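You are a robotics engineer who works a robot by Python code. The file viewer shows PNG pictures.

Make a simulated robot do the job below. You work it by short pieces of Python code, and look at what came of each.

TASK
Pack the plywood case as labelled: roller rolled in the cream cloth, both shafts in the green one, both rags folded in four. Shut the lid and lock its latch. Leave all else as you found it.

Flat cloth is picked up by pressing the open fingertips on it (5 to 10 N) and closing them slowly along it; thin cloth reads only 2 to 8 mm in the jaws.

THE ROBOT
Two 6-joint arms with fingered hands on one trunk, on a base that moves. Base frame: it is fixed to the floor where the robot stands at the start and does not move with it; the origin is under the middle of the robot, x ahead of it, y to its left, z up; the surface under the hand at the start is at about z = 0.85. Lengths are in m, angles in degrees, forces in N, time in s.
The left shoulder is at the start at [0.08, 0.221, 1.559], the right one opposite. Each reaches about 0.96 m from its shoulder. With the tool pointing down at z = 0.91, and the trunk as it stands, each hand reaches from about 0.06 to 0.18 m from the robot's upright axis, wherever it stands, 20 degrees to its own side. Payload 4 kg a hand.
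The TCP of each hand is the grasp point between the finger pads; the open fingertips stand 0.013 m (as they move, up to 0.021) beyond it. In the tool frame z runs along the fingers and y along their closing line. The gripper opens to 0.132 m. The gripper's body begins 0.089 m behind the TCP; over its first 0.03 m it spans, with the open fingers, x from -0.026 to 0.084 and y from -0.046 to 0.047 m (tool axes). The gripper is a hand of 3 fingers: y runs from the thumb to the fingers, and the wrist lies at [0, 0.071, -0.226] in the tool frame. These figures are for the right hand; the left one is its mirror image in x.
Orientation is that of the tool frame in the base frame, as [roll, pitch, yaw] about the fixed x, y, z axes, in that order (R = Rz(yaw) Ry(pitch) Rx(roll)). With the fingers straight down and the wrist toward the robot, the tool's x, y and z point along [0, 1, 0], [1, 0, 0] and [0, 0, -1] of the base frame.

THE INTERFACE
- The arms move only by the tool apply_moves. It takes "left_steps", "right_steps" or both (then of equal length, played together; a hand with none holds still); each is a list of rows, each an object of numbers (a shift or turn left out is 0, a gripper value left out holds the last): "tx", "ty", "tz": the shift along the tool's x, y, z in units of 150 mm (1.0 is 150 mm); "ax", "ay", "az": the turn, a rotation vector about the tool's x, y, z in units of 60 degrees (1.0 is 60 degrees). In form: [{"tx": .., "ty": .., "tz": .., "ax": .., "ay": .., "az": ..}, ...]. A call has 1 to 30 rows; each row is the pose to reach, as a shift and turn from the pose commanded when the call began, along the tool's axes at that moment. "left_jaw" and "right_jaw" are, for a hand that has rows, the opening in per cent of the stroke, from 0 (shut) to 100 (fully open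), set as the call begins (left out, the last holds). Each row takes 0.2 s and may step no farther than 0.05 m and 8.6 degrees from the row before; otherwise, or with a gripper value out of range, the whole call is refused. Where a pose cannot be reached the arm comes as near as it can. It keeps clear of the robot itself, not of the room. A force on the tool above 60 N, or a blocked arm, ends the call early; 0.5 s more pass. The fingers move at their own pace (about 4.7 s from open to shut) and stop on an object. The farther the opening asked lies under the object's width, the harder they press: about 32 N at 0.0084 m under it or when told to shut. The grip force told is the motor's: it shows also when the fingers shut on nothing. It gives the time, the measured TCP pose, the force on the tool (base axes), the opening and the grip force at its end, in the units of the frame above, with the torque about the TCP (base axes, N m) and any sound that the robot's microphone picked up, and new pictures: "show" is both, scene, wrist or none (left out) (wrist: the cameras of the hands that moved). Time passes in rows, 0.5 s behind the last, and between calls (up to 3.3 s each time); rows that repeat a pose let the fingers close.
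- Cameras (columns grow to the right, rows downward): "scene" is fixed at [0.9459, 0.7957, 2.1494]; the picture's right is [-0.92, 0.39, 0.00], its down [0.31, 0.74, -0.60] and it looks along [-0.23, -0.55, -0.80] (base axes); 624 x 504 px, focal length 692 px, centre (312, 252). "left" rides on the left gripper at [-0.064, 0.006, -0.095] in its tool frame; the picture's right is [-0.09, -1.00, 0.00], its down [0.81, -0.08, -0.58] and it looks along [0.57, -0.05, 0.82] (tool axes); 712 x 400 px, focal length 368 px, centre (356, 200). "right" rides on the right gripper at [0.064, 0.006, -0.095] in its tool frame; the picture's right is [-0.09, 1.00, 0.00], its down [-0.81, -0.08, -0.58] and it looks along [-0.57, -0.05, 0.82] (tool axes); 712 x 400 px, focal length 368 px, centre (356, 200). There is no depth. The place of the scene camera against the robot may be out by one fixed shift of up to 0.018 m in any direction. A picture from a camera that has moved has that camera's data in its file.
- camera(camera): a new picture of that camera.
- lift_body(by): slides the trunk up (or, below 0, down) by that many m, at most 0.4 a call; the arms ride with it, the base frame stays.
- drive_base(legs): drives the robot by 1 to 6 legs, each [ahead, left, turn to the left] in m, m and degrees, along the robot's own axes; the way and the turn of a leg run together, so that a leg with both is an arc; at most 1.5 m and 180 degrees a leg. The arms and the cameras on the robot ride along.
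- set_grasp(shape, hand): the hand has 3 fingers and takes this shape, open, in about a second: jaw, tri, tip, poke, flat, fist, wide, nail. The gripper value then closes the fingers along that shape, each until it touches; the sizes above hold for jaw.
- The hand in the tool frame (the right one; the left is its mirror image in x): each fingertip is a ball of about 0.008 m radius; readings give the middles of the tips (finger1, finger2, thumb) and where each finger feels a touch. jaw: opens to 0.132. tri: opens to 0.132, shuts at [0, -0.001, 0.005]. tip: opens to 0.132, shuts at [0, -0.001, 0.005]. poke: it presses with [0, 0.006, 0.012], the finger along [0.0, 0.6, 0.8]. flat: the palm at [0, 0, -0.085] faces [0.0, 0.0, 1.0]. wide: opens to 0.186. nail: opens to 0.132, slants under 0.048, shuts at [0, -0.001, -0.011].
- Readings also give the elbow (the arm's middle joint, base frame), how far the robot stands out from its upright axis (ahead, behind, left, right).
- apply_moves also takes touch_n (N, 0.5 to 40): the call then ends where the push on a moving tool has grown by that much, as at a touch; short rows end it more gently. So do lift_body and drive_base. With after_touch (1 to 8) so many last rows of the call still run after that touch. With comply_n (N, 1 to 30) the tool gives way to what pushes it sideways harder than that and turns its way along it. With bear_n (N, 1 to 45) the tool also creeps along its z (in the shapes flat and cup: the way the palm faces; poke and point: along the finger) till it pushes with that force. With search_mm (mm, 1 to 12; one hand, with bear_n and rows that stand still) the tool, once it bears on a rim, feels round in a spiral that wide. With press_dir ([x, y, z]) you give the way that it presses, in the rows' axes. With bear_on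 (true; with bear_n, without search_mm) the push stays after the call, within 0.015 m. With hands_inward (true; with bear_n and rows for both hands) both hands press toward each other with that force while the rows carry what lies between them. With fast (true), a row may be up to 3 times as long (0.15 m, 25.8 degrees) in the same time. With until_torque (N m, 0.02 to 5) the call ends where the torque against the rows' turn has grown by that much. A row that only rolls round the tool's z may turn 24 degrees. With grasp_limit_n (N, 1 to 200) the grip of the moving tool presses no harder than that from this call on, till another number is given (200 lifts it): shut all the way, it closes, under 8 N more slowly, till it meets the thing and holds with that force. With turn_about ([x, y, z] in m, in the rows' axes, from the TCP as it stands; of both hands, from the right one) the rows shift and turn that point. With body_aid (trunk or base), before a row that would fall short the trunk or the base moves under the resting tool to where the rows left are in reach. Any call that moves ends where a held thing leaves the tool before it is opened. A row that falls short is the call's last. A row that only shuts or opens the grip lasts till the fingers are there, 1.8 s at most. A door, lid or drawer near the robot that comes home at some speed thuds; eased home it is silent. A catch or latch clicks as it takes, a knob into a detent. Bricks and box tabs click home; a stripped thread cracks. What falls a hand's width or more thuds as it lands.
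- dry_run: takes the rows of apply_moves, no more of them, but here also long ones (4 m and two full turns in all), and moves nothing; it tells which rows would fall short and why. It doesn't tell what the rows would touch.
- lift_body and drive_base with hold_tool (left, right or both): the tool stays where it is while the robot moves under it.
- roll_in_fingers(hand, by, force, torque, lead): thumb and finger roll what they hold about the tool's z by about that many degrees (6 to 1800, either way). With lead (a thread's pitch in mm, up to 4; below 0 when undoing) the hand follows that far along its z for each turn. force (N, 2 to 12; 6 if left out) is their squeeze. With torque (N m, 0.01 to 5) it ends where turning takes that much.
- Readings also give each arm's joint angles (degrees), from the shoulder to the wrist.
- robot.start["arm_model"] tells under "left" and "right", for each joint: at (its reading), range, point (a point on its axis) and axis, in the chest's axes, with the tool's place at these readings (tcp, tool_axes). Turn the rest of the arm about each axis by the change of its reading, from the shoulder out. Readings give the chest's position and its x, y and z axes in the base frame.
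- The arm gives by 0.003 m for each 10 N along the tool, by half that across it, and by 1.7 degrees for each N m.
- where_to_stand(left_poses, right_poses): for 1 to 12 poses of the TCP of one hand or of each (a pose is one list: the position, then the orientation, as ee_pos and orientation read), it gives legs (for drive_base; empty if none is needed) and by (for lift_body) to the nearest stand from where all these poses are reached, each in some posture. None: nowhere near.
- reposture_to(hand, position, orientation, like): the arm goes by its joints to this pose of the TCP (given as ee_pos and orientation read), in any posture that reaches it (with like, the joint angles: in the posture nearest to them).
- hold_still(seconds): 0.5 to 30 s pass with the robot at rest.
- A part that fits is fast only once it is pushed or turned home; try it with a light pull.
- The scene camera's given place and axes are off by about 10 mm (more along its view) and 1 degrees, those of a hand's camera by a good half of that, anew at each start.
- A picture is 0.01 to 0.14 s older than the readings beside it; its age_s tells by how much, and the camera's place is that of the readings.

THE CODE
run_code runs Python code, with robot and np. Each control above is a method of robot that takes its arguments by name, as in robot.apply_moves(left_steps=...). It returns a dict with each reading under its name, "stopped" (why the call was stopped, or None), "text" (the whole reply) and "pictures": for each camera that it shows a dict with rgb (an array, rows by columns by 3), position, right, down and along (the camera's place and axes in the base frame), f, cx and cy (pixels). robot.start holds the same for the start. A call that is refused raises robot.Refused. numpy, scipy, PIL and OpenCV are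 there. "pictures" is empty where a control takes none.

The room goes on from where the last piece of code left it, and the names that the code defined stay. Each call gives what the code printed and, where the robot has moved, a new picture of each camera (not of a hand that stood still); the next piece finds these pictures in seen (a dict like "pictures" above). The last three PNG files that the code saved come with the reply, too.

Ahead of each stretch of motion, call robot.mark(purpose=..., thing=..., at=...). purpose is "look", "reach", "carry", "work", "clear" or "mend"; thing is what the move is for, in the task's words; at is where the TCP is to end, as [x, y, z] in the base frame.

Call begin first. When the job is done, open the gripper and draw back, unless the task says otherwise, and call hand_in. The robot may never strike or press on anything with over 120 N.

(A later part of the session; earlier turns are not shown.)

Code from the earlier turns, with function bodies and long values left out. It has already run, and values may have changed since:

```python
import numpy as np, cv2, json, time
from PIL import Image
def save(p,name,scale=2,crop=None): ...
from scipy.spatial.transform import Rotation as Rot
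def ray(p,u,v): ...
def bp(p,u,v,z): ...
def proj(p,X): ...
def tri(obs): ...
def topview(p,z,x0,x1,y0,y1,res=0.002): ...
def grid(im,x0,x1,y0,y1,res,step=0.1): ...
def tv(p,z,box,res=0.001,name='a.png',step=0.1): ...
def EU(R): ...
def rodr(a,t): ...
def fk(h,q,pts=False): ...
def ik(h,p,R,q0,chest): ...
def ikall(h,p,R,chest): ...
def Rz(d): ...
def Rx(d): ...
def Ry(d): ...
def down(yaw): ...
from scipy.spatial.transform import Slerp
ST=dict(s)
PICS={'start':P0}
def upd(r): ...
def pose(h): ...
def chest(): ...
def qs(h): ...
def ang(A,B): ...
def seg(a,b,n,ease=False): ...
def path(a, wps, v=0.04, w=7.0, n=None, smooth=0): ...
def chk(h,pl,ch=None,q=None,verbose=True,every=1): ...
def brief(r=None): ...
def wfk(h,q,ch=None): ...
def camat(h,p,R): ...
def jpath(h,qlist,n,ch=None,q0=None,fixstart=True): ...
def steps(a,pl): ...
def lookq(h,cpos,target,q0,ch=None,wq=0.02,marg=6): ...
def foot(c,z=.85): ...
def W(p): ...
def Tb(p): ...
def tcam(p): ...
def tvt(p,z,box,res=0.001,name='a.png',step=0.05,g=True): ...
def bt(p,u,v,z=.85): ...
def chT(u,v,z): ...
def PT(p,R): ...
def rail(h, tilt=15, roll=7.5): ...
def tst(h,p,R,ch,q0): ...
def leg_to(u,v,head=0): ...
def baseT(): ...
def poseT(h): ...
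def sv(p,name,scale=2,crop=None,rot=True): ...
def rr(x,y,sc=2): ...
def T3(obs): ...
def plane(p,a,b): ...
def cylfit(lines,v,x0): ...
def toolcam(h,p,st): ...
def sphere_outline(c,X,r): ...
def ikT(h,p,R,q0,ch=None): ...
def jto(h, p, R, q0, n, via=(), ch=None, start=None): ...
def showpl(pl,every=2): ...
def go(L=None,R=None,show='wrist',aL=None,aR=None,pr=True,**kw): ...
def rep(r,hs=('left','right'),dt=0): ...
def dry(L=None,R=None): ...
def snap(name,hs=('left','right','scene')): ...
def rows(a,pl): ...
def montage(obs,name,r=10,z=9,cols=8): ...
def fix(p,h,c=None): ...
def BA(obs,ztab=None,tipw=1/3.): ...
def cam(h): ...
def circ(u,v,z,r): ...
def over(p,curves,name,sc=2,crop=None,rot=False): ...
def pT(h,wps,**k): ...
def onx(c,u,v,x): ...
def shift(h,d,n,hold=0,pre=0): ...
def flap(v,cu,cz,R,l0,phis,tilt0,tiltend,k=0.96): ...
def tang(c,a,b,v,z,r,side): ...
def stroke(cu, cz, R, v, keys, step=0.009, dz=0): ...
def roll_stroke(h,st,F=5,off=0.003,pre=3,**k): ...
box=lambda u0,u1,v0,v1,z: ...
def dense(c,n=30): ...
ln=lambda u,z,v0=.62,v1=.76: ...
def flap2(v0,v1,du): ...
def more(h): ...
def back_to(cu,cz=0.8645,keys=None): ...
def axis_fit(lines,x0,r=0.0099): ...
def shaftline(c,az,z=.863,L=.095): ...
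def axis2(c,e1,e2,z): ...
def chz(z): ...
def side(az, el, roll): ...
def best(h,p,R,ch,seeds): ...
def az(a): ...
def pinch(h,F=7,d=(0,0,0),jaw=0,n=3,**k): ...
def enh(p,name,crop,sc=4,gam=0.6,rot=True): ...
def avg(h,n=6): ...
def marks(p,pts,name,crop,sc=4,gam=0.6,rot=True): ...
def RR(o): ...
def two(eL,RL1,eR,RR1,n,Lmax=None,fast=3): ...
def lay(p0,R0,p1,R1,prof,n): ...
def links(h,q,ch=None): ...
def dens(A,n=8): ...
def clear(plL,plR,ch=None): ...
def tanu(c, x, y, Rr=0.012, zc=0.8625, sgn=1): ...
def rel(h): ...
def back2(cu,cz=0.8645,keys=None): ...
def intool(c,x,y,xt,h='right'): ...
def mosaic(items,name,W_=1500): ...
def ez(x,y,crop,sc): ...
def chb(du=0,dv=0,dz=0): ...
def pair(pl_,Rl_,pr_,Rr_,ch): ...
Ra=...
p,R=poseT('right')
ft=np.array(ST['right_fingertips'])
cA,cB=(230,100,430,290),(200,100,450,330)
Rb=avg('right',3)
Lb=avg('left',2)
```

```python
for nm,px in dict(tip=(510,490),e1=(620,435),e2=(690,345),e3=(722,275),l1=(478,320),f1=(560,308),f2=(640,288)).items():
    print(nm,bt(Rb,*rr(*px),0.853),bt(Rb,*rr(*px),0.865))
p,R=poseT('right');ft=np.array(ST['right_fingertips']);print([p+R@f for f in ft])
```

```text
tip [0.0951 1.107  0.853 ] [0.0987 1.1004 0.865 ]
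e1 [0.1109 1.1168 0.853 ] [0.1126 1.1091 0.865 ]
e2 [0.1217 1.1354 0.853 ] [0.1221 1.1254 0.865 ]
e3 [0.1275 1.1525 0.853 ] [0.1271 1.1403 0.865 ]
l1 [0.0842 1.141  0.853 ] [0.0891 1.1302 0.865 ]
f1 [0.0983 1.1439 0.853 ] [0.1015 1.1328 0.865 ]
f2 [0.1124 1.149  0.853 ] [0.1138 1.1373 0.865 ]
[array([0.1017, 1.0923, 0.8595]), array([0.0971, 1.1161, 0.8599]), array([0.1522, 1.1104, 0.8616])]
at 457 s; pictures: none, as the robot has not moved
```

```python
robot.mark(purpose='reach',thing='pink rag, near-right corner',at=W([0.097,1.133,0.866]).tolist())
pL,RL_=poseT('left')
plL=pT('left',[(pL+[0,-0.012,-0.022],RL_)],n=3);plL+= [plL[-1]]*5
plR=[pose('right')]+pT('right',[((0.1255,1.107,0.884),down(185)),((0.099,1.128,0.886),down(176))],n=7,smooth=1)
print(clear(plL,plR));chk('right',plR)
go(L=plL,R=plR,show=None)
Rb=avg('right',3)
marks(Rb,{'tip':(0.095,1.107,0.853),'e':(0.122,1.135,0.853),'tcp':(0.097,1.133,0.853)},'r.png',(200,80,520,330),sc=4,gam=0.8)
```

```text
[0.23 0.23 0.22 0.21 0.21 0.2  0.19 0.18]
right n 8 bad [] qend [ -44.    8.  110.  -29.  -89. -139.] min [ -44.    7.  108.  -29.  -89. -150.] max [ -39.    8.  110.  -21.  -80. -139.]
t 459.4 stopped None wall 10
  > left joints allow a turn about the tool's z of: [0.0, -50.0]
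  > right joints allow a turn about the tool's z of: [40.0, -30.0]
  left [0.0884 1.3402 0.9327] z [-0.001  0.002 -1.   ] y [-0.921 -0.391 -0.   ] F [-0.7 -0.3  0.5] w 0.0 g 31.7 q [   5.   -7.  136.  -12.  -91. -166.]
  right [0.098  1.1272 0.8838] z [ 0.003 -0.    -1.   ] y [-0.998  0.066 -0.003] F [ 0.6 -0.3  0.7] w 0.035 g 0.1 q [ -45.    7.  111.  -29.  -89. -138.]
at 459 s; pictures: scene, right, left, r.png
```

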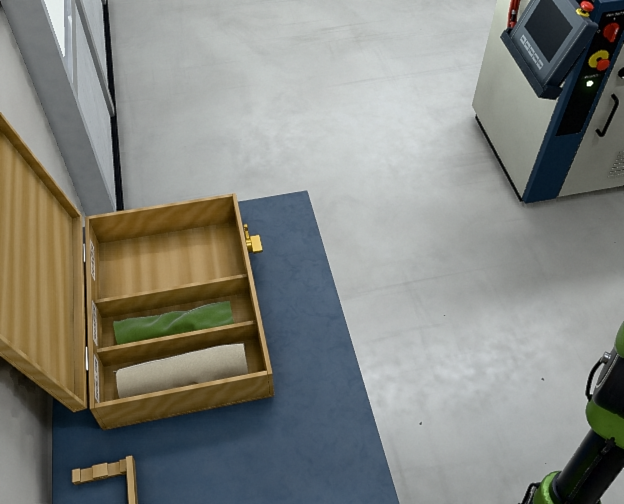

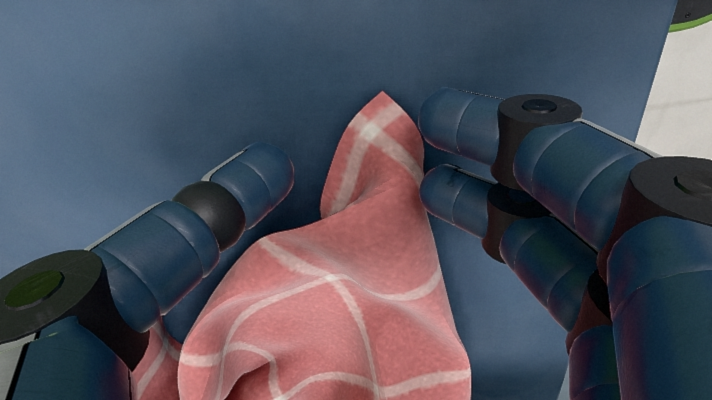

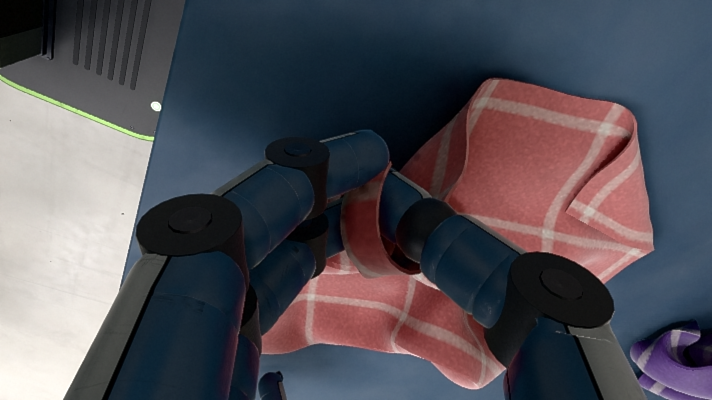

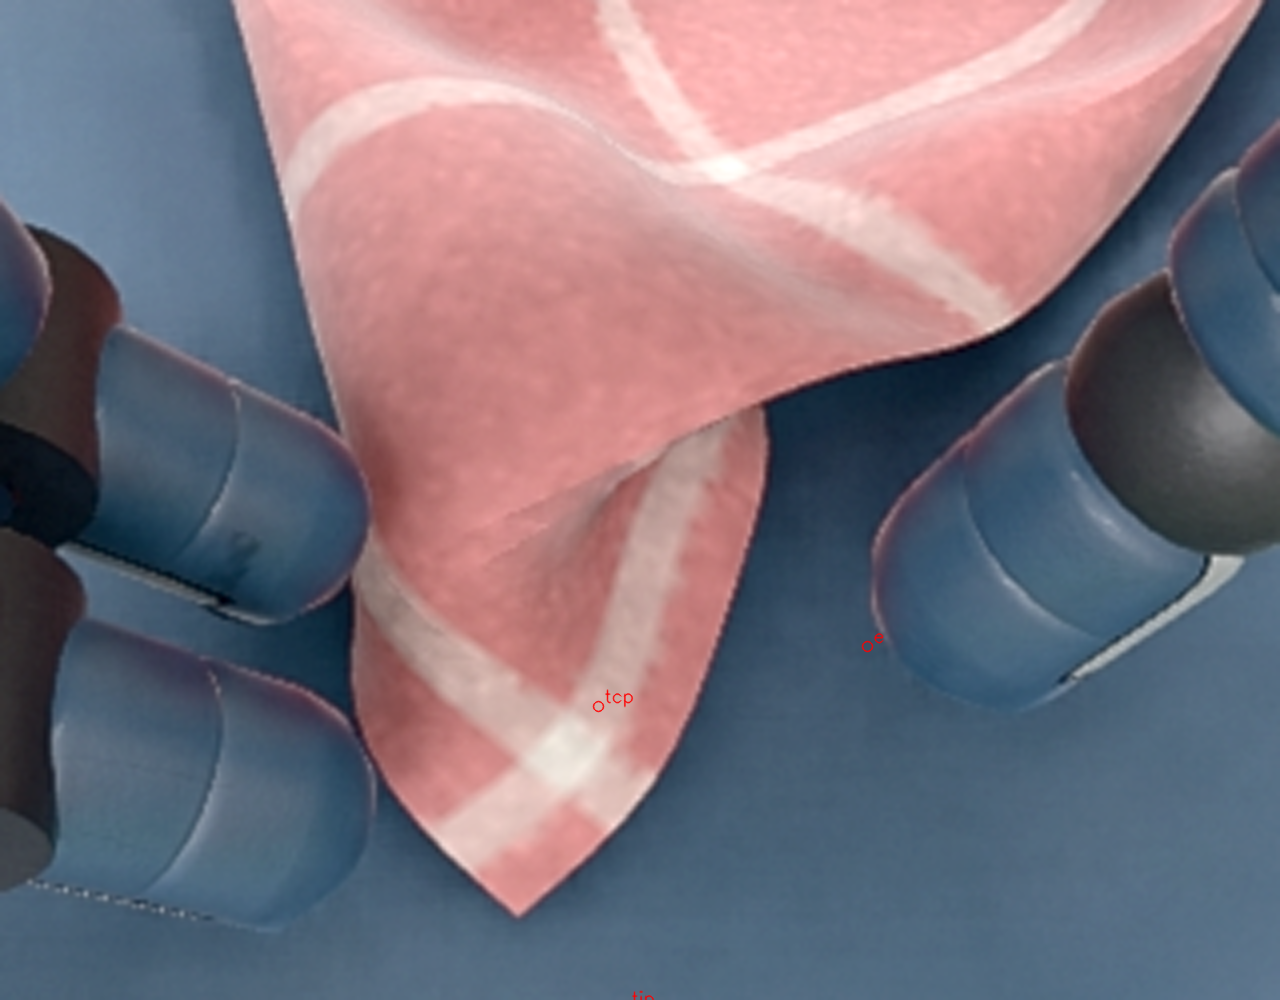

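```python
cB=(200,80,520,330)
for nm,px in dict(tip=(518,915),l1=(360,720),l2=(355,580),l3=(330,380),r1=(690,720),r2=(750,540),r3=(768,410),f1=(480,540)).items():
    print(nm,bt(Rb,*ez(*px,cB,4),0.853),bt(Rb,*ez(*px,cB,4),0.863))
```

```text
tip [0.0877 1.1157 0.853 ] [0.0877 1.1121 0.863 ]
l1 [0.0763 1.135  0.853 ] [0.0773 1.1298 0.863 ]
l2 [0.0767 1.1494 0.853 ] [0.0777 1.143  0.863 ]
l3 [0.0757 1.1739 0.853 ] [0.0768 1.1654 0.863 ]
r1 [0.1047 1.1304 0.853 ] [0.1033 1.1256 0.863 ]
r2 [0.1139 1.1479 0.853 ] [0.1117 1.1417 0.863 ]
r3 [0.1191 1.163  0.853 ] [0.1164 1.1554 0.863 ]
f1 [0.0887 1.152  0.853 ] [0.0886 1.1454 0.863 ]
at 459 s; pictures: none, as the robot has not moved
```

```python
go(R=pT('right',[((0.0905,1.140,0.880),down(173)),((0.0895,1.1415,0.867),down(172))],n=5,smooth=1),right_jaw=16,show=None,pr=False)
pinch('right',F=7,d=(0.001,0.001,0))
print(ST['right_fingertips'])
Rb=avg('right',3)
enh(Rb,'r.png',(200,80,520,330),sc=4,gam=0.8)
```

```text
t 465.0 stopped None wall 17
  > left_mean force: [0.01, 0.18, -0.33]
  > right_mean force: [-1.45, 0.02, 7.18]
  > right_touch: [-, [-0.011, 0.0037, 0.0143], -]
  > right joints allow a turn about the tool's z of: [40.0, -40.0]
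  right [0.0905 1.1421 0.8644] z [-0.  0. -1.] y [-0.991  0.136  0.   ] F [-1.8 -0.   6.9] w 0.0 g 32.1 q [ -48.    8.  107.  -32.  -89. -132.]
[[0.0121, -0.0034, 0.0017], [-0.0113, 0.006, 0.005], [0.0, -0.0048, 0.0027]]
at 465 s; pictures: scene, right, r.png
```

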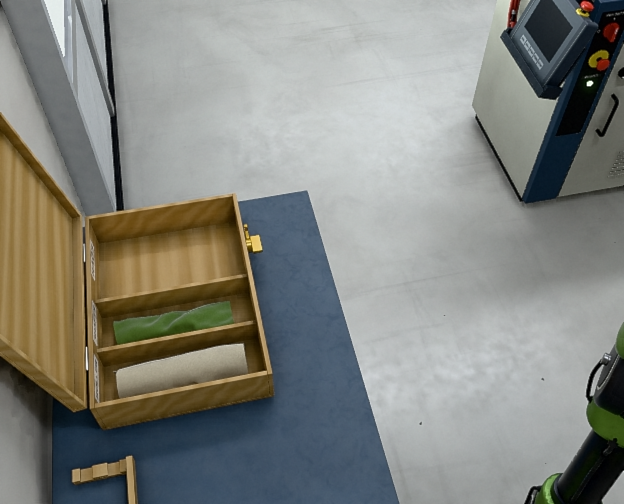

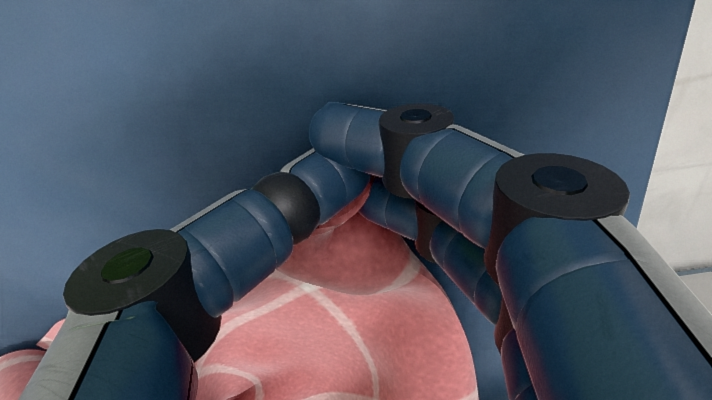

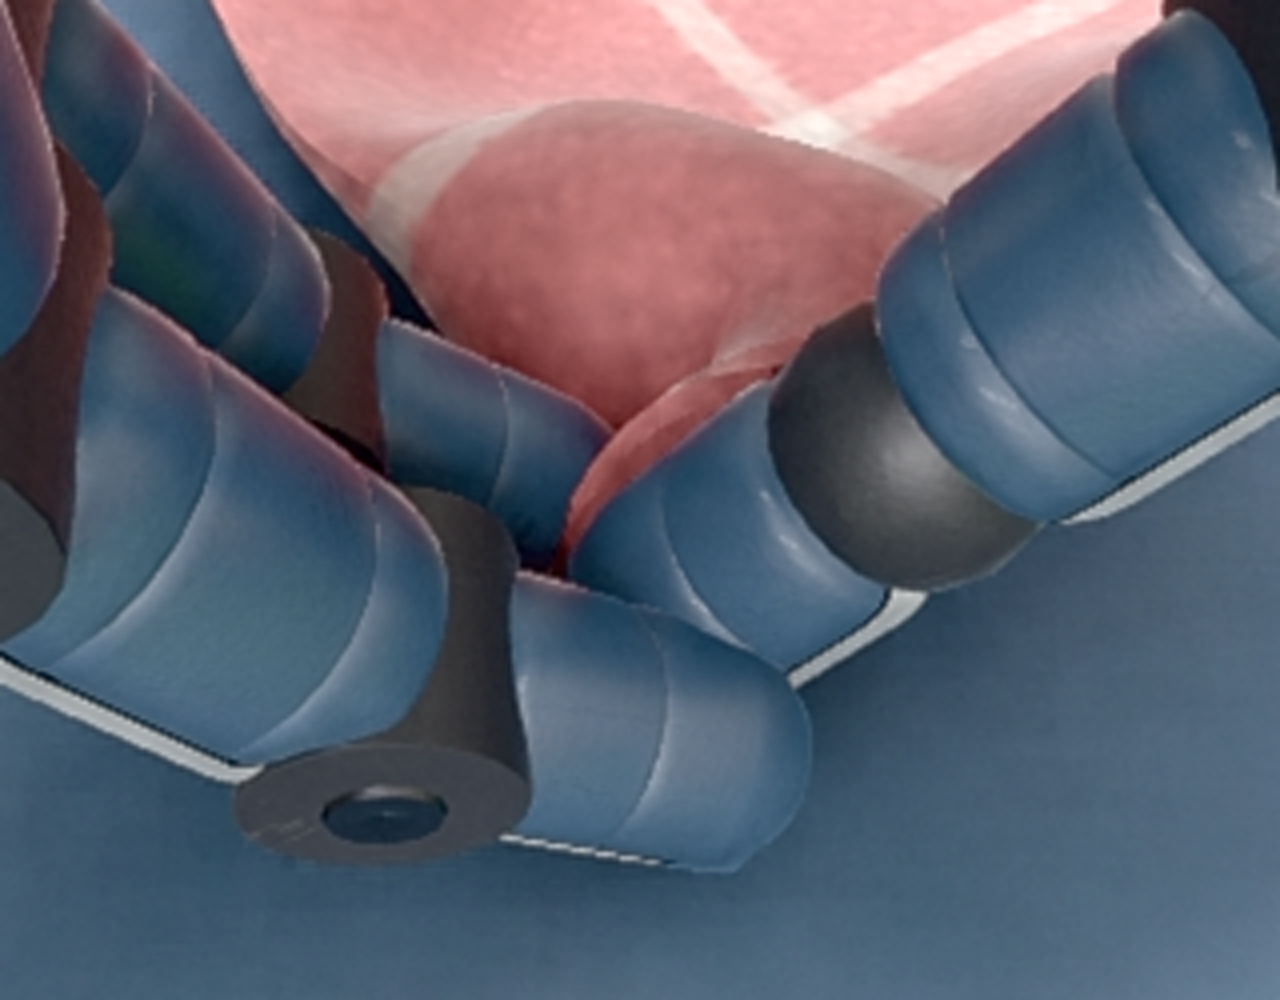

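```python
robot.mark(purpose='work',thing='pink rag, lift by two corners',at=W([0.09,1.115,0.93]).tolist())
go(R=pT('right',[((0.090,1.135,0.90),down(174)),((0.09,1.112,0.932),down(176))],n=6,smooth=1),show=None)
print(ST['right_fingertips'])
Rb=avg('right',3);Lb=avg('left',2)
enh(Rb,'r.png',(150,20,560,330),sc=3,gam=0.8)
```

```text
t 466.8 stopped None wall 18
  > right joints allow a turn about the tool's z of: [30.0, -30.0]
  right [0.0904 1.1124 0.9292] z [-0.002  0.    -1.   ] y [-0.997  0.071  0.002] F [ 0.5 -0.2 -0.2] w 0.0 g 32.1 q [ -44.    8.  118.  -29.  -96. -143.]
[[0.0123, -0.0024, 0.0033], [-0.0115, 0.0059, 0.0067], [-0.0002, -0.0042, 0.0024]]
at 467 s; pictures: scene, right, r.png
```

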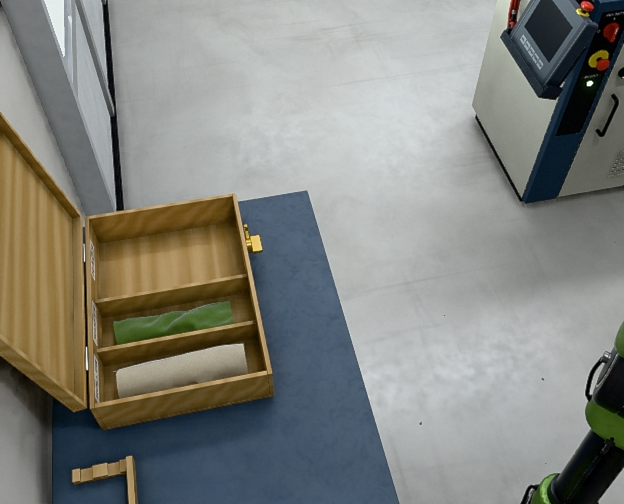

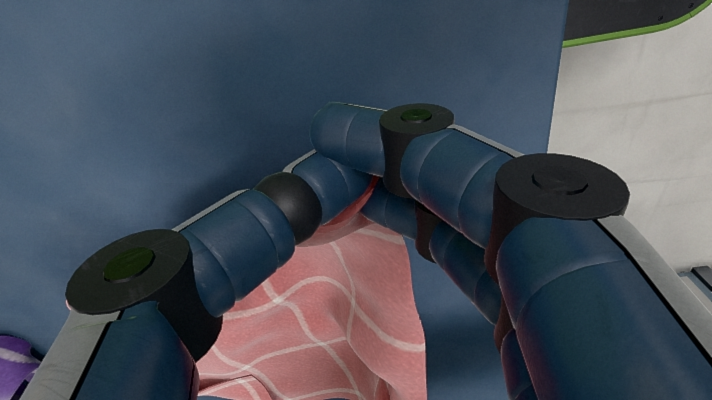

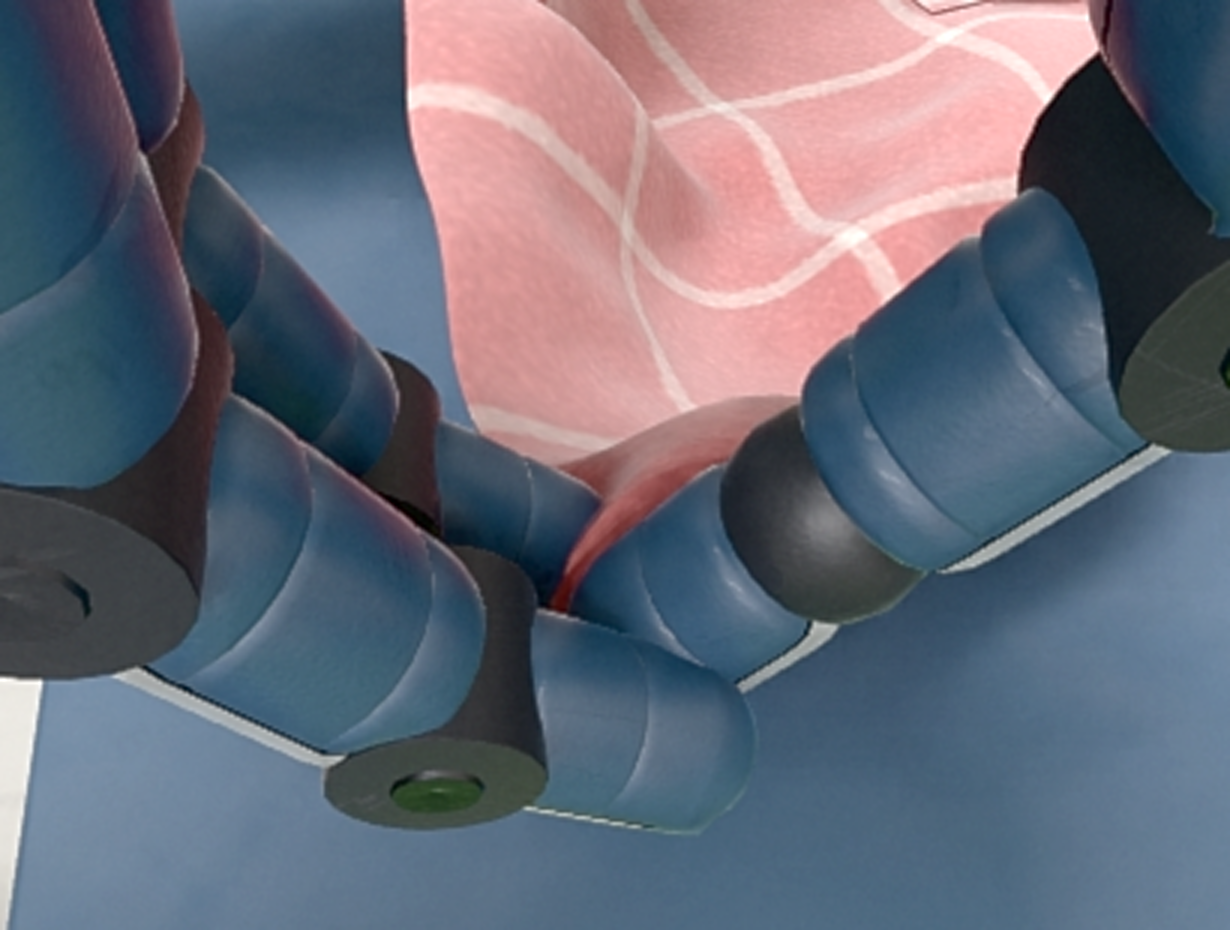

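```python
def tilt(R,t): return Ry(-t)@R   # fingertips lean away from the robot by t degrees
print(tilt(down(180),30)[:,2])
vc=1.07
for dz in (0,0.06,0.12):
  for t in (0,15,30):
    print('dz',dz,'tilt',t)
    for u,z in ((0.14,1.165),(0.20,1.165),(0.36,0.97),(0.18,0.875)):
        r=pair(np.array([u,vc+0.13,z]),tilt(down(185),t),np.array([u,vc-0.13,z]),tilt(down(175),t),chb(dz=dz))
        print('   ',u,z,r[0],float(r[1]),float(r[3]),float(r[4]))
```

```text
[ 0.5    0.    -0.866]
dz 0 tilt 0
    0.14 1.165 [-18.0, 27.0, 140.0, -19.0, -116.0, -173.0] 39.5 38.9 0.239
    0.2 1.165 [-14.0, 35.0, 126.0, -15.0, -116.0, -173.0] 20.1 19.4 0.242
    0.36 0.97 [-10.0, 35.0, 85.0, -10.0, -80.0, -167.0] 0.0 0.0 0.248
    0.18 0.875 [-14.0, 4.0, 113.0, -12.0, -79.0, -163.0] 0.0 0.0 0.248
dz 0 tilt 15
    0.14 1.165 [-18.0, 26.0, 145.0, -20.0, -116.0, -173.0] 3.8 2.6 0.252
    0.2 1.165 [-16.0, 30.0, 134.0, -17.0, -110.0, -173.0] 0.0 0.0 0.248
    0.36 0.97 [-11.0, 25.0, 96.0, -13.0, -68.0, -165.0] 0.0 0.0 0.248
    0.18 0.875 [-16.0, -5.0, 119.0, -19.0, -62.0, -157.0] 0.0 0.0 0.248
dz 0 tilt 30
    0.14 1.165 [-23.0, 19.0, 148.0, -27.0, -102.0, -173.0] 14.1 12.1 0.225
    0.2 1.165 [-18.0, 20.0, 142.0, -20.0, -94.0, -171.0] 0.0 0.0 0.248
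    0.36 0.97 [-12.0, 16.0, 102.0, -19.0, -51.0, -160.0] 0.0 0.0 0.248
    0.18 0.875 [-19.0, -14.0, 120.0, -32.0, -43.0, -144.0] 0.0 0.0 0.248
dz 0.06 tilt 0
    0.14 1.165 [-16.0, 22.0, 136.0, -16.0, -116.0, -171.0] 11.5 11.0 0.247
    0.2 1.165 [-13.0, 29.0, 124.0, -13.0, -114.0, -171.0] 0.0 0.0 0.248
    0.36 0.97 [-10.0, 31.0, 79.0, -10.0, -72.0, -166.0] 0.0 0.0 0.248
    0.18 0.875 [-14.0, 1.0, 106.0, -13.0, -69.0, -160.0] 0.0 0.0 0.248
dz 0.06 tilt 15
    0.14 1.165 [-19.0, 16.0, 144.0, -19.0, -106.0, -170.0] 0.0 0.0 0.248
    0.2 1.165 [-16.0, 21.0, 134.0, -16.0, -101.0, -170.0] 0.0 0.0 0.248
    0.36 0.97 [-11.0, 22.0, 90.0, -14.0, -59.0, -163.0] 0.0 0.0 0.248
    0.18 0.875 [-16.0, -7.0, 111.0, -21.0, -52.0, -153.0] 0.0 0.0 0.248
dz 0.06 tilt 30
    0.14 1.165 [-23.0, 5.0, 148.0, -25.0, -87.0, -166.0] 5.9 3.6 0.239
    0.2 1.165 [-18.0, 10.0, 140.0, -20.0, -82.0, -167.0] 0.0 0.0 0.248
    0.36 0.97 [-12.0, 13.0, 96.0, -22.0, -42.0, -156.0] 0.0 0.0 0.248
    0.18 0.875 [-19.0, -15.0, 111.0, -40.0, -34.0, -135.0] 0.0 0.0 0.248
dz 0.12 tilt 0
    0.14 1.165 [-16.0, 15.0, 133.0, -14.0, -110.0, -169.0] 0.0 0.0 0.248
    0.2 1.165 [-13.0, 22.0, 123.0, -12.0, -106.0, -169.0] 0.0 0.0 0.248
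    0.36 0.97 [-10.0, 30.0, 72.0, -10.0, -63.0, -164.0] 0.0 0.0 0.248
    0.18 0.875 [-14.0, 0.0, 97.0, -14.0, -60.0, -158.0] 0.0 0.0 0.248
dz 0.12 tilt 15
    0.14 1.165 [-19.0, 5.0, 141.0, -18.0, -94.0, -166.0] 0.0 0.0 0.248
    0.2 1.165 [-15.0, 12.0, 131.0, -16.0, -91.0, -167.0] 0.0 0.0 0.248
    0.36 0.97 [-11.0, 20.0, 83.0, -16.0, -50.0, -160.0] 0.0 0.0 0.248
    0.18 0.875 [-16.0, -8.0, 101.0, -25.0, -43.0, -148.0] 0.0 0.0 0.248
dz 0.12 tilt 30
    0.14 1.165 [-22.0, -7.0, 145.0, -25.0, -73.0, -160.0] 0.0 0.0 0.248
    0.2 1.165 [-18.0, 2.0, 137.0, -21.0, -71.0, -162.0] 0.0 0.0 0.248
    0.36 0.97 [-12.0, 12.0, 87.0, -27.0, -33.0, -149.0] 0.0 0.0 0.248
    0.18 0.875 [-19.0, -14.0, 100.0, -52.0, -27.0, -121.0] 0.0 0.0 0.248
at 467 s; pictures: none, as the robot has not moved
```

```python
vc=1.055
eL=np.array([0.195,vc+0.129,1.168]);eR=np.array([0.195,vc-0.129,1.168])
RL1,RR1=tilt(down(190),18),tilt(down(170),18)
plL,plR=two(eL,RL1,eR,RR1,14,fast=1.5)
chk('left',plL);chk('right',plR);print(clear(plL,plR))
if dry(plL,plR):
    robot.mark(purpose='work',thing='pink rag, hang it by two corners',at=W(eR).tolist())
    go(L=plL+[plL[-1]]*2,R=plR+[plR[-1]]*2,show=None)
    La=avg('left',3);Ra=avg('right',3);PICS['d7']={'left':La,'right':Ra}
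    sv(La,'La.png');sv(Ra,'Ra.png')
```

```text
left n 14 bad [] qend [ -20.   29.  135.  -24. -109. -169.] min [ -20.   -5.  135.  -24. -109. -169.] max [   4.   29.  140.  -12.  -92. -165.]
right n 14 bad [] qend [ -16.   29.  137.  -21. -109. -170.] min [ -43.    9.  119.  -29. -109. -170.] max [ -16.   29.  137.  -21.  -97. -144.]
[0.2  0.2  0.2  0.21 0.21 0.22 0.22 0.23 0.23 0.23 0.23 0.23 0.23 0.23]
t 473.9 stopped None wall 19
  > left_mean force: [-1.92, -7.7, -0.9]
  > right_mean force: [0.43, 8.06, -0.96]
  > left joints allow a turn about the tool's z of: [0.0, -30.0]
  > right joints allow a turn about the tool's z of: [30.0, 0.0]
  left [0.1943 1.1813 1.1689] z [ 0.309 -0.006 -0.951] y [-0.938 -0.17  -0.304] F [-0.2 -8.  -1.2] w 0.0 g 32.2 q [ -20.   29.  137.  -24. -110. -169.]
  right [0.1942 0.9276 1.1695] z [ 0.313 -0.001 -0.95 ] y [-0.935  0.175 -0.309] F [-1.   8.4 -1.1] w 0.0 g 31.7 q [ -17.   29.  138.  -22. -110. -171.]
at 474 s; pictures: scene, right, left, La.png, Ra.png
```

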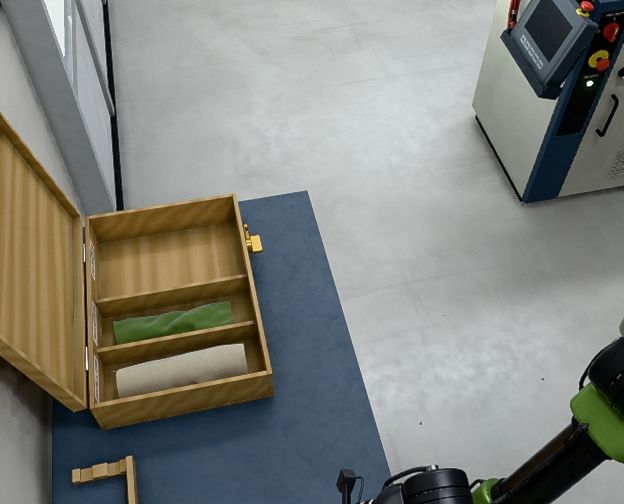

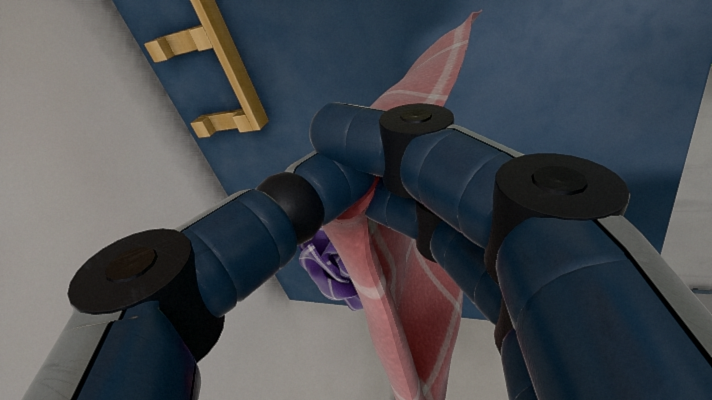

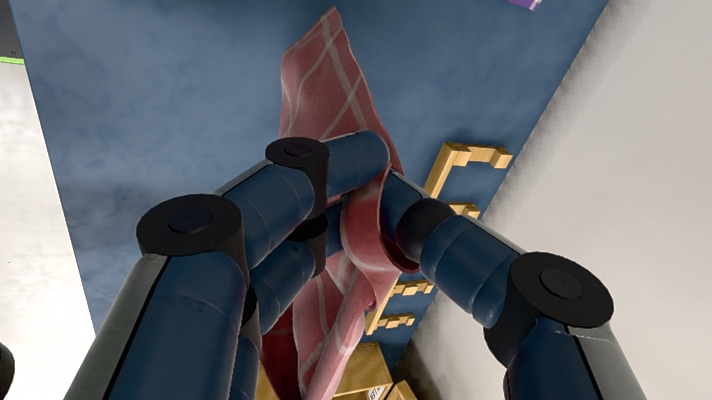

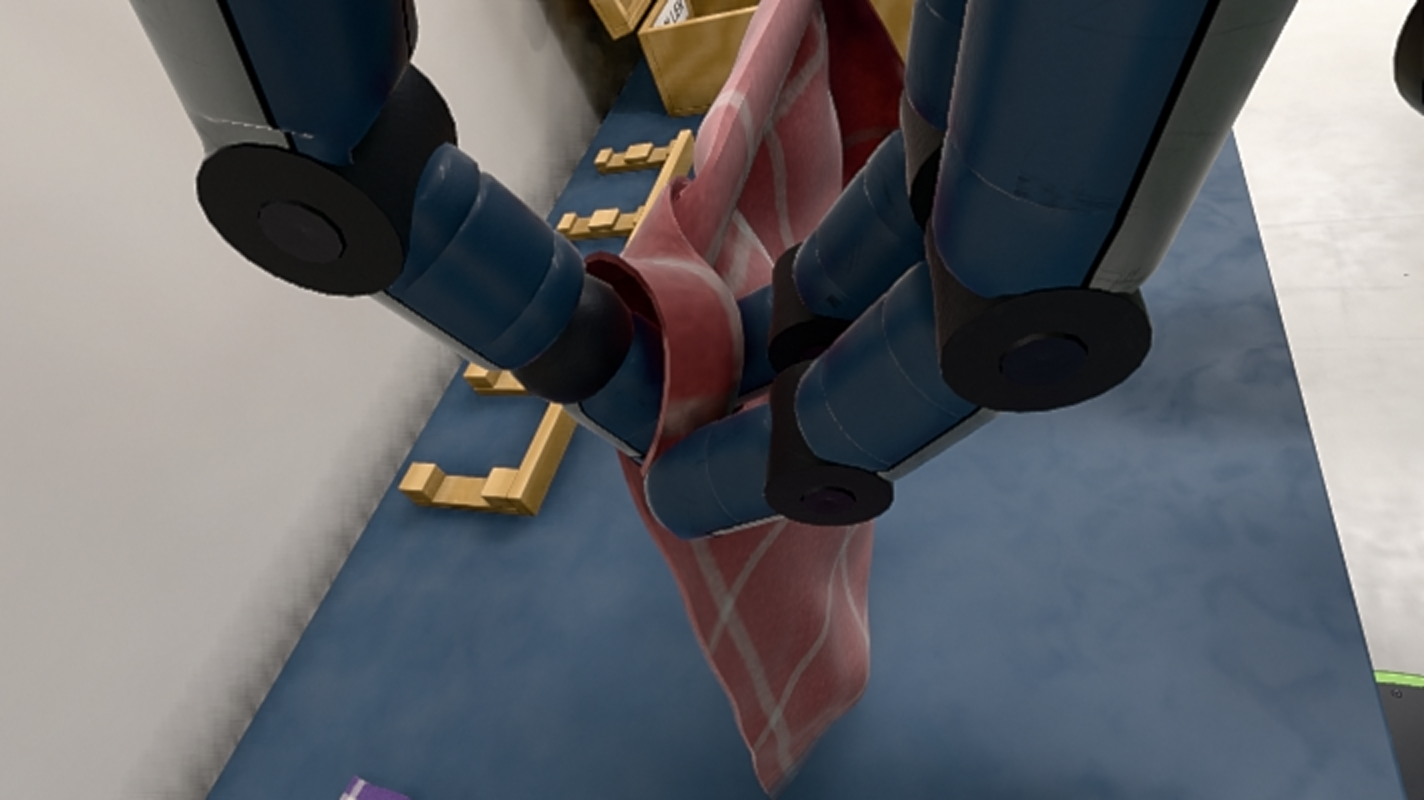

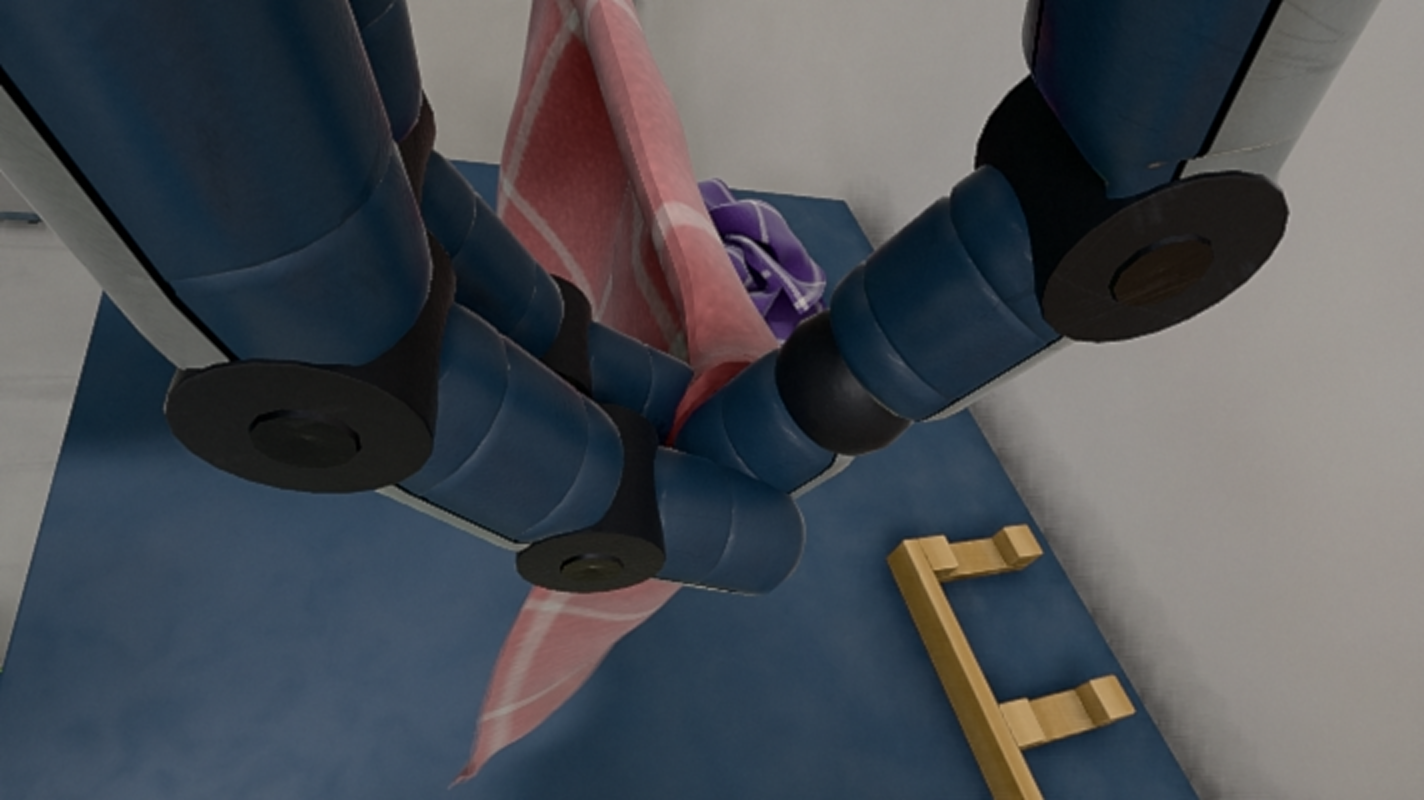

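```python
def both(wps,hw,n,RL1=None,RR1=None,vc_=None,smooth=2):
    # wps: (u,z) or (u,v,z) way-points of the middle between the hands; hw: half distance (left +v)
    pL,RL0=poseT('left');pR,RR0=poseT('right');m0=(pL+pR)/2
    P=[m0]+[np.array([w[0],m0[1] if vc_ is None else vc_,w[1]]) if len(w)==2 else np.array(w,float) for w in wps]
    P=np.array(P);c=np.r_[0,np.cumsum(np.linalg.norm(np.diff(P,axis=0),axis=1))];ts=np.linspace(0,c[-1],n+1)
    M=np.stack([np.interp(ts,c,P[:,k]) for k in range(3)],1)
    for _ in range(smooth): M[1:-1]=0.25*M[:-2]+0.5*M[1:-1]+0.25*M[2:]
    d0=(pL-pR)/2;d1=np.array([0,hw,0]) if np.isscalar(hw) else np.array(hw)
    sL=Slerp([0,1],Rot.from_matrix([RL0,RL0 if RL1 is None else RL1]));sR=Slerp([0,1],Rot.from_matrix([RR0,RR0 if RR1 is None else RR1]))
    a,b=[],[]
    for i in range(1,n+1):
        t=i/n;k=min(1,3*t);d=d0*(1-k)+d1*k
        a.append(PT(M[i]+d,sL(t).as_matrix()));b.append(PT(M[i]-d,sR(t).as_matrix()))
    return a,b
plL,plR=both([(0.225,1.125),(0.33,1.035),(0.44,0.972)],0.123,16,tilt(down(188),18),tilt(down(172),18))
chk('left',plL);chk('right',plR)
if dry(plL,plR):
    robot.mark(purpose='work',thing='pink rag, lay its lower half down',at=W([0.44,0.931,0.972]).tolist())
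    go(L=plL,R=plR,show=None)
    La=avg('left',3);Ra=avg('right',3);PICS['d8']={'left':La,'right':Ra}
    sv(La,'La.png');sv(Ra,'Ra.png')
```

```text
left n 16 bad [] qend [ -12.   36.   77.  -18.  -58. -157.] min [ -19.   24.   77.  -23. -105. -168.] max [ -12.   36.  134.  -18.  -58. -157.]
right n 16 bad [] qend [ -10.   35.   78.  -16.  -58. -160.] min [ -16.   23.   78.  -21. -105. -169.] max [ -10.   35.  135.  -16.  -58. -160.]
t 479.5 stopped None wall 19
  > left joints allow a turn about the tool's z of: [10.0, -330.0]
  > right joints allow a turn about the tool's z of: [340.0, -10.0]
  left [0.4406 1.1797 0.9728] z [ 0.305  0.001 -0.952] y [-0.942 -0.146 -0.302] F [-0.9 -2.6 -0.6] w 0.0 g 32.2 q [ -12.   35.   79.  -18.  -59. -158.]
  right [0.4399 0.9296 0.9719] z [ 0.308 -0.001 -0.951] y [-0.943  0.135 -0.305] F [-1.3  3.1 -0.7] w 0.0 g 32.1 q [ -10.   34.   80.  -15.  -58. -161.]
at 480 s; pictures: scene, right, left, La.png, Ra.png
```

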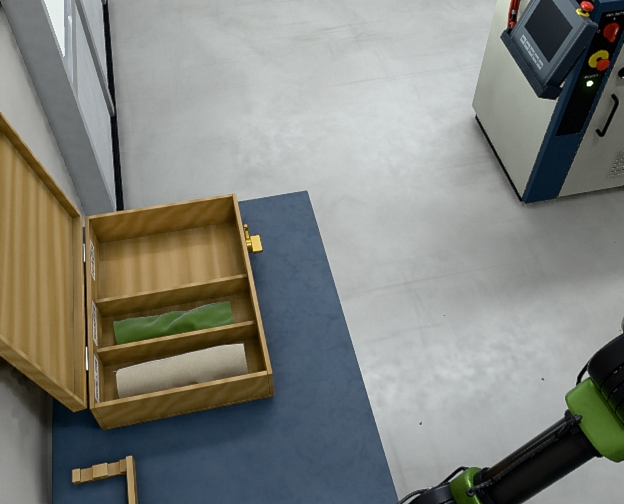

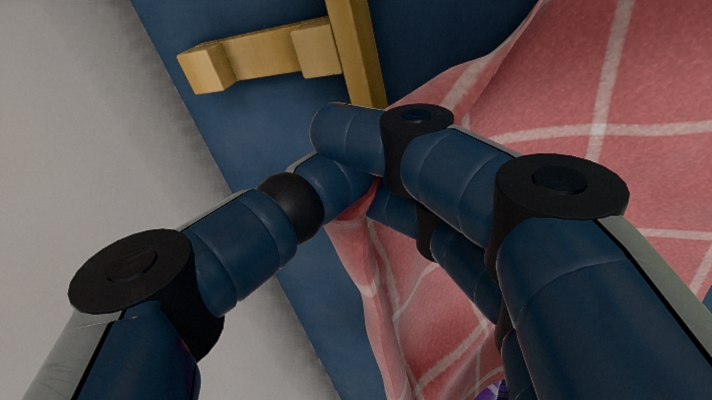

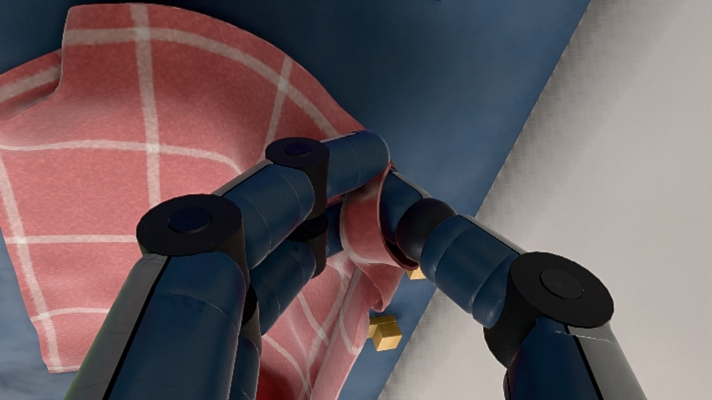

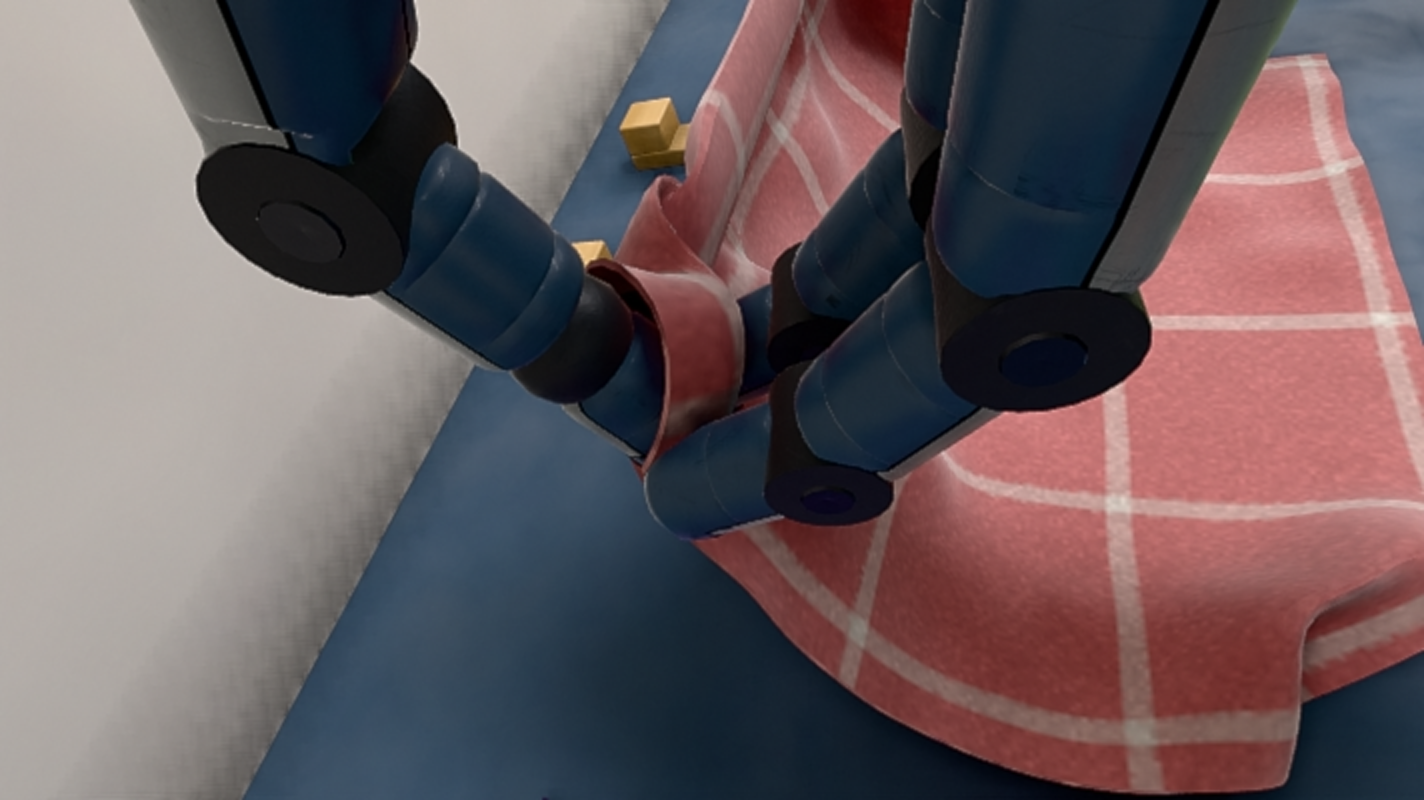

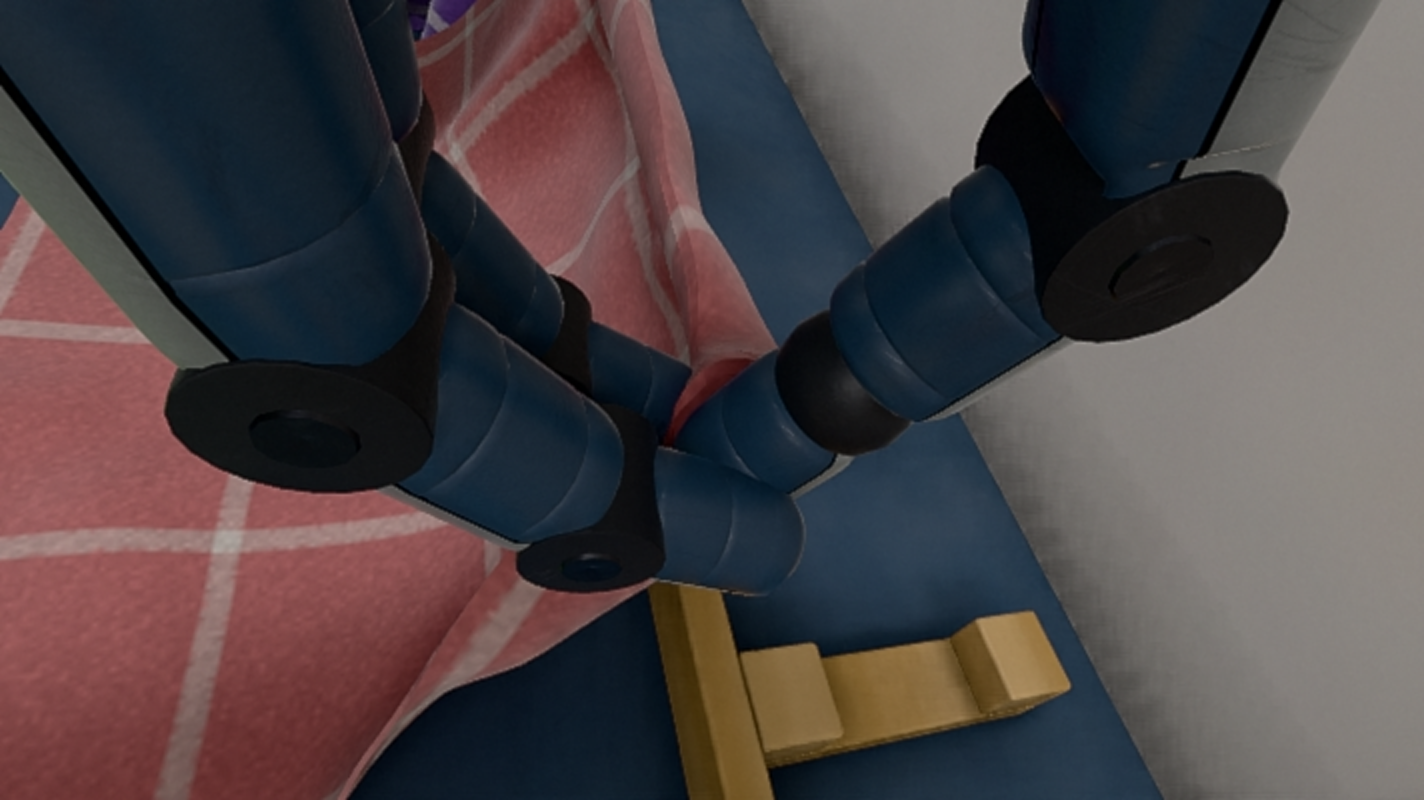

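```python
print('L')
for nm,px in dict(cR=(1326,55),xR=(1310,63),e1=(1363,160),x1=(1338,168),x2=(1385,320),e2=(1410,319),m2=(1113,324),m3=(1118,503),mB=(1137,730),mE=(1146,790),w=(1287,783),w2=(1423,650),s3=(856,632)).items():
    print(nm,bt(La,*rr(*px),0.852))
print('R')
for nm,px in dict(a=(228,540),b=(178,795),e=(22,205),e2=(0,235),c=(350,795)).items():
    print(nm,bt(Ra,*rr(*px),0.852))
a=tvt(La,0.852,(0.15,0.50,0.85,1.25),name=None);b=tvt(Ra,0.852,(0.15,0.50,0.85,1.25),name=None)
Image.fromarray(cv2.resize(np.hstack([a,b]),None,fx=1.8,fy=1.8)).save('a.png')
```

```text
L
cR [0.2808 0.9161 0.852 ]
xR [0.2866 0.9201 0.852 ]
e1 [0.2832 0.9831 0.852 ]
x1 [0.2907 0.9861 0.852 ]
x2 [0.2937 1.0574 0.852 ]
e2 [0.288  1.0573 0.852 ]
m2 [0.3638 1.0554 0.852 ]
m3 [0.3669 1.1233 0.852 ]
mB [0.3671 1.1841 0.852 ]
mE [0.3664 1.1969 0.852 ]
w [0.3395 1.1905 0.852 ]
w2 [0.309  1.1574 0.852 ]
s3 [0.4349 1.169  0.852 ]
R
a [0.3593 0.9847 0.852 ]
b [0.3573 0.9253 0.852 ]
e [0.2903 1.1068 0.852 ]
e2 [0.2884 1.0924 0.852 ]
c [0.39   0.9192 0.852 ]
at 480 s; pictures: a.png
```

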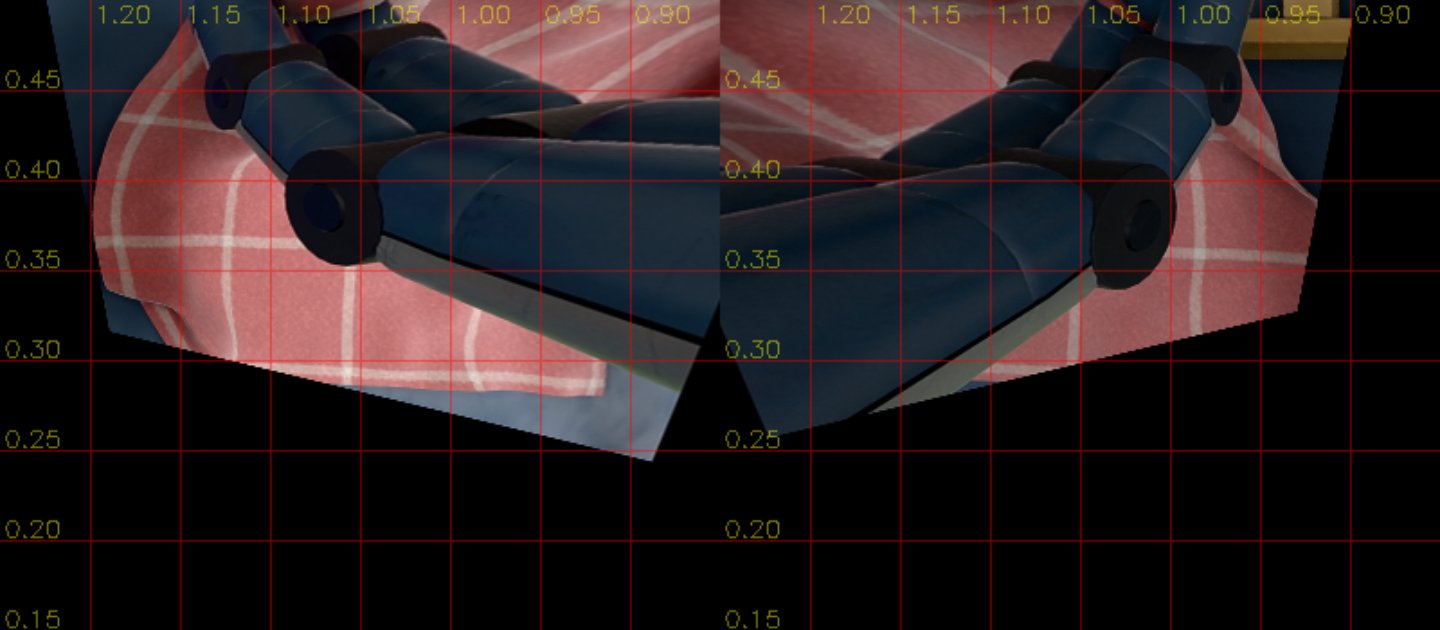

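```python
plL,plR=both([(0.405,0.975),(0.355,0.958)],0.122,6)
robot.mark(purpose='work',thing='pink rag, fold in half',at=W([0.298,0.932,0.872]).tolist())
go(L=plL,R=plR,show=None)
La=avg('left',3);Ra=avg('right',3);PICS['d9']={'left':La,'right':Ra}
sv(La,'La.png');sv(Ra,'Ra.png')
```

```text
t 481.3 stopped None wall 8
  > left joints allow a turn about the tool's z of: [10.0, -90.0]
  > right joints allow a turn about the tool's z of: [100.0, -10.0]
  left [0.3551 1.1792 0.9559] z [ 0.307  0.002 -0.952] y [-0.941 -0.147 -0.304] F [ 0.2  0.  -0.3] w 0.0 g 32.2 q [ -14.   22.   98.  -19.  -65. -157.]
  right [0.3545 0.9331 0.9567] z [ 0.308 -0.004 -0.951] y [-0.942  0.136 -0.305] F [-0.3  0.4 -1.4] w 0.0 g 31.6 q [ -12.   21.   99.  -17.  -64. -160.]
at 481 s; pictures: scene, right, left, La.png, Ra.png
```

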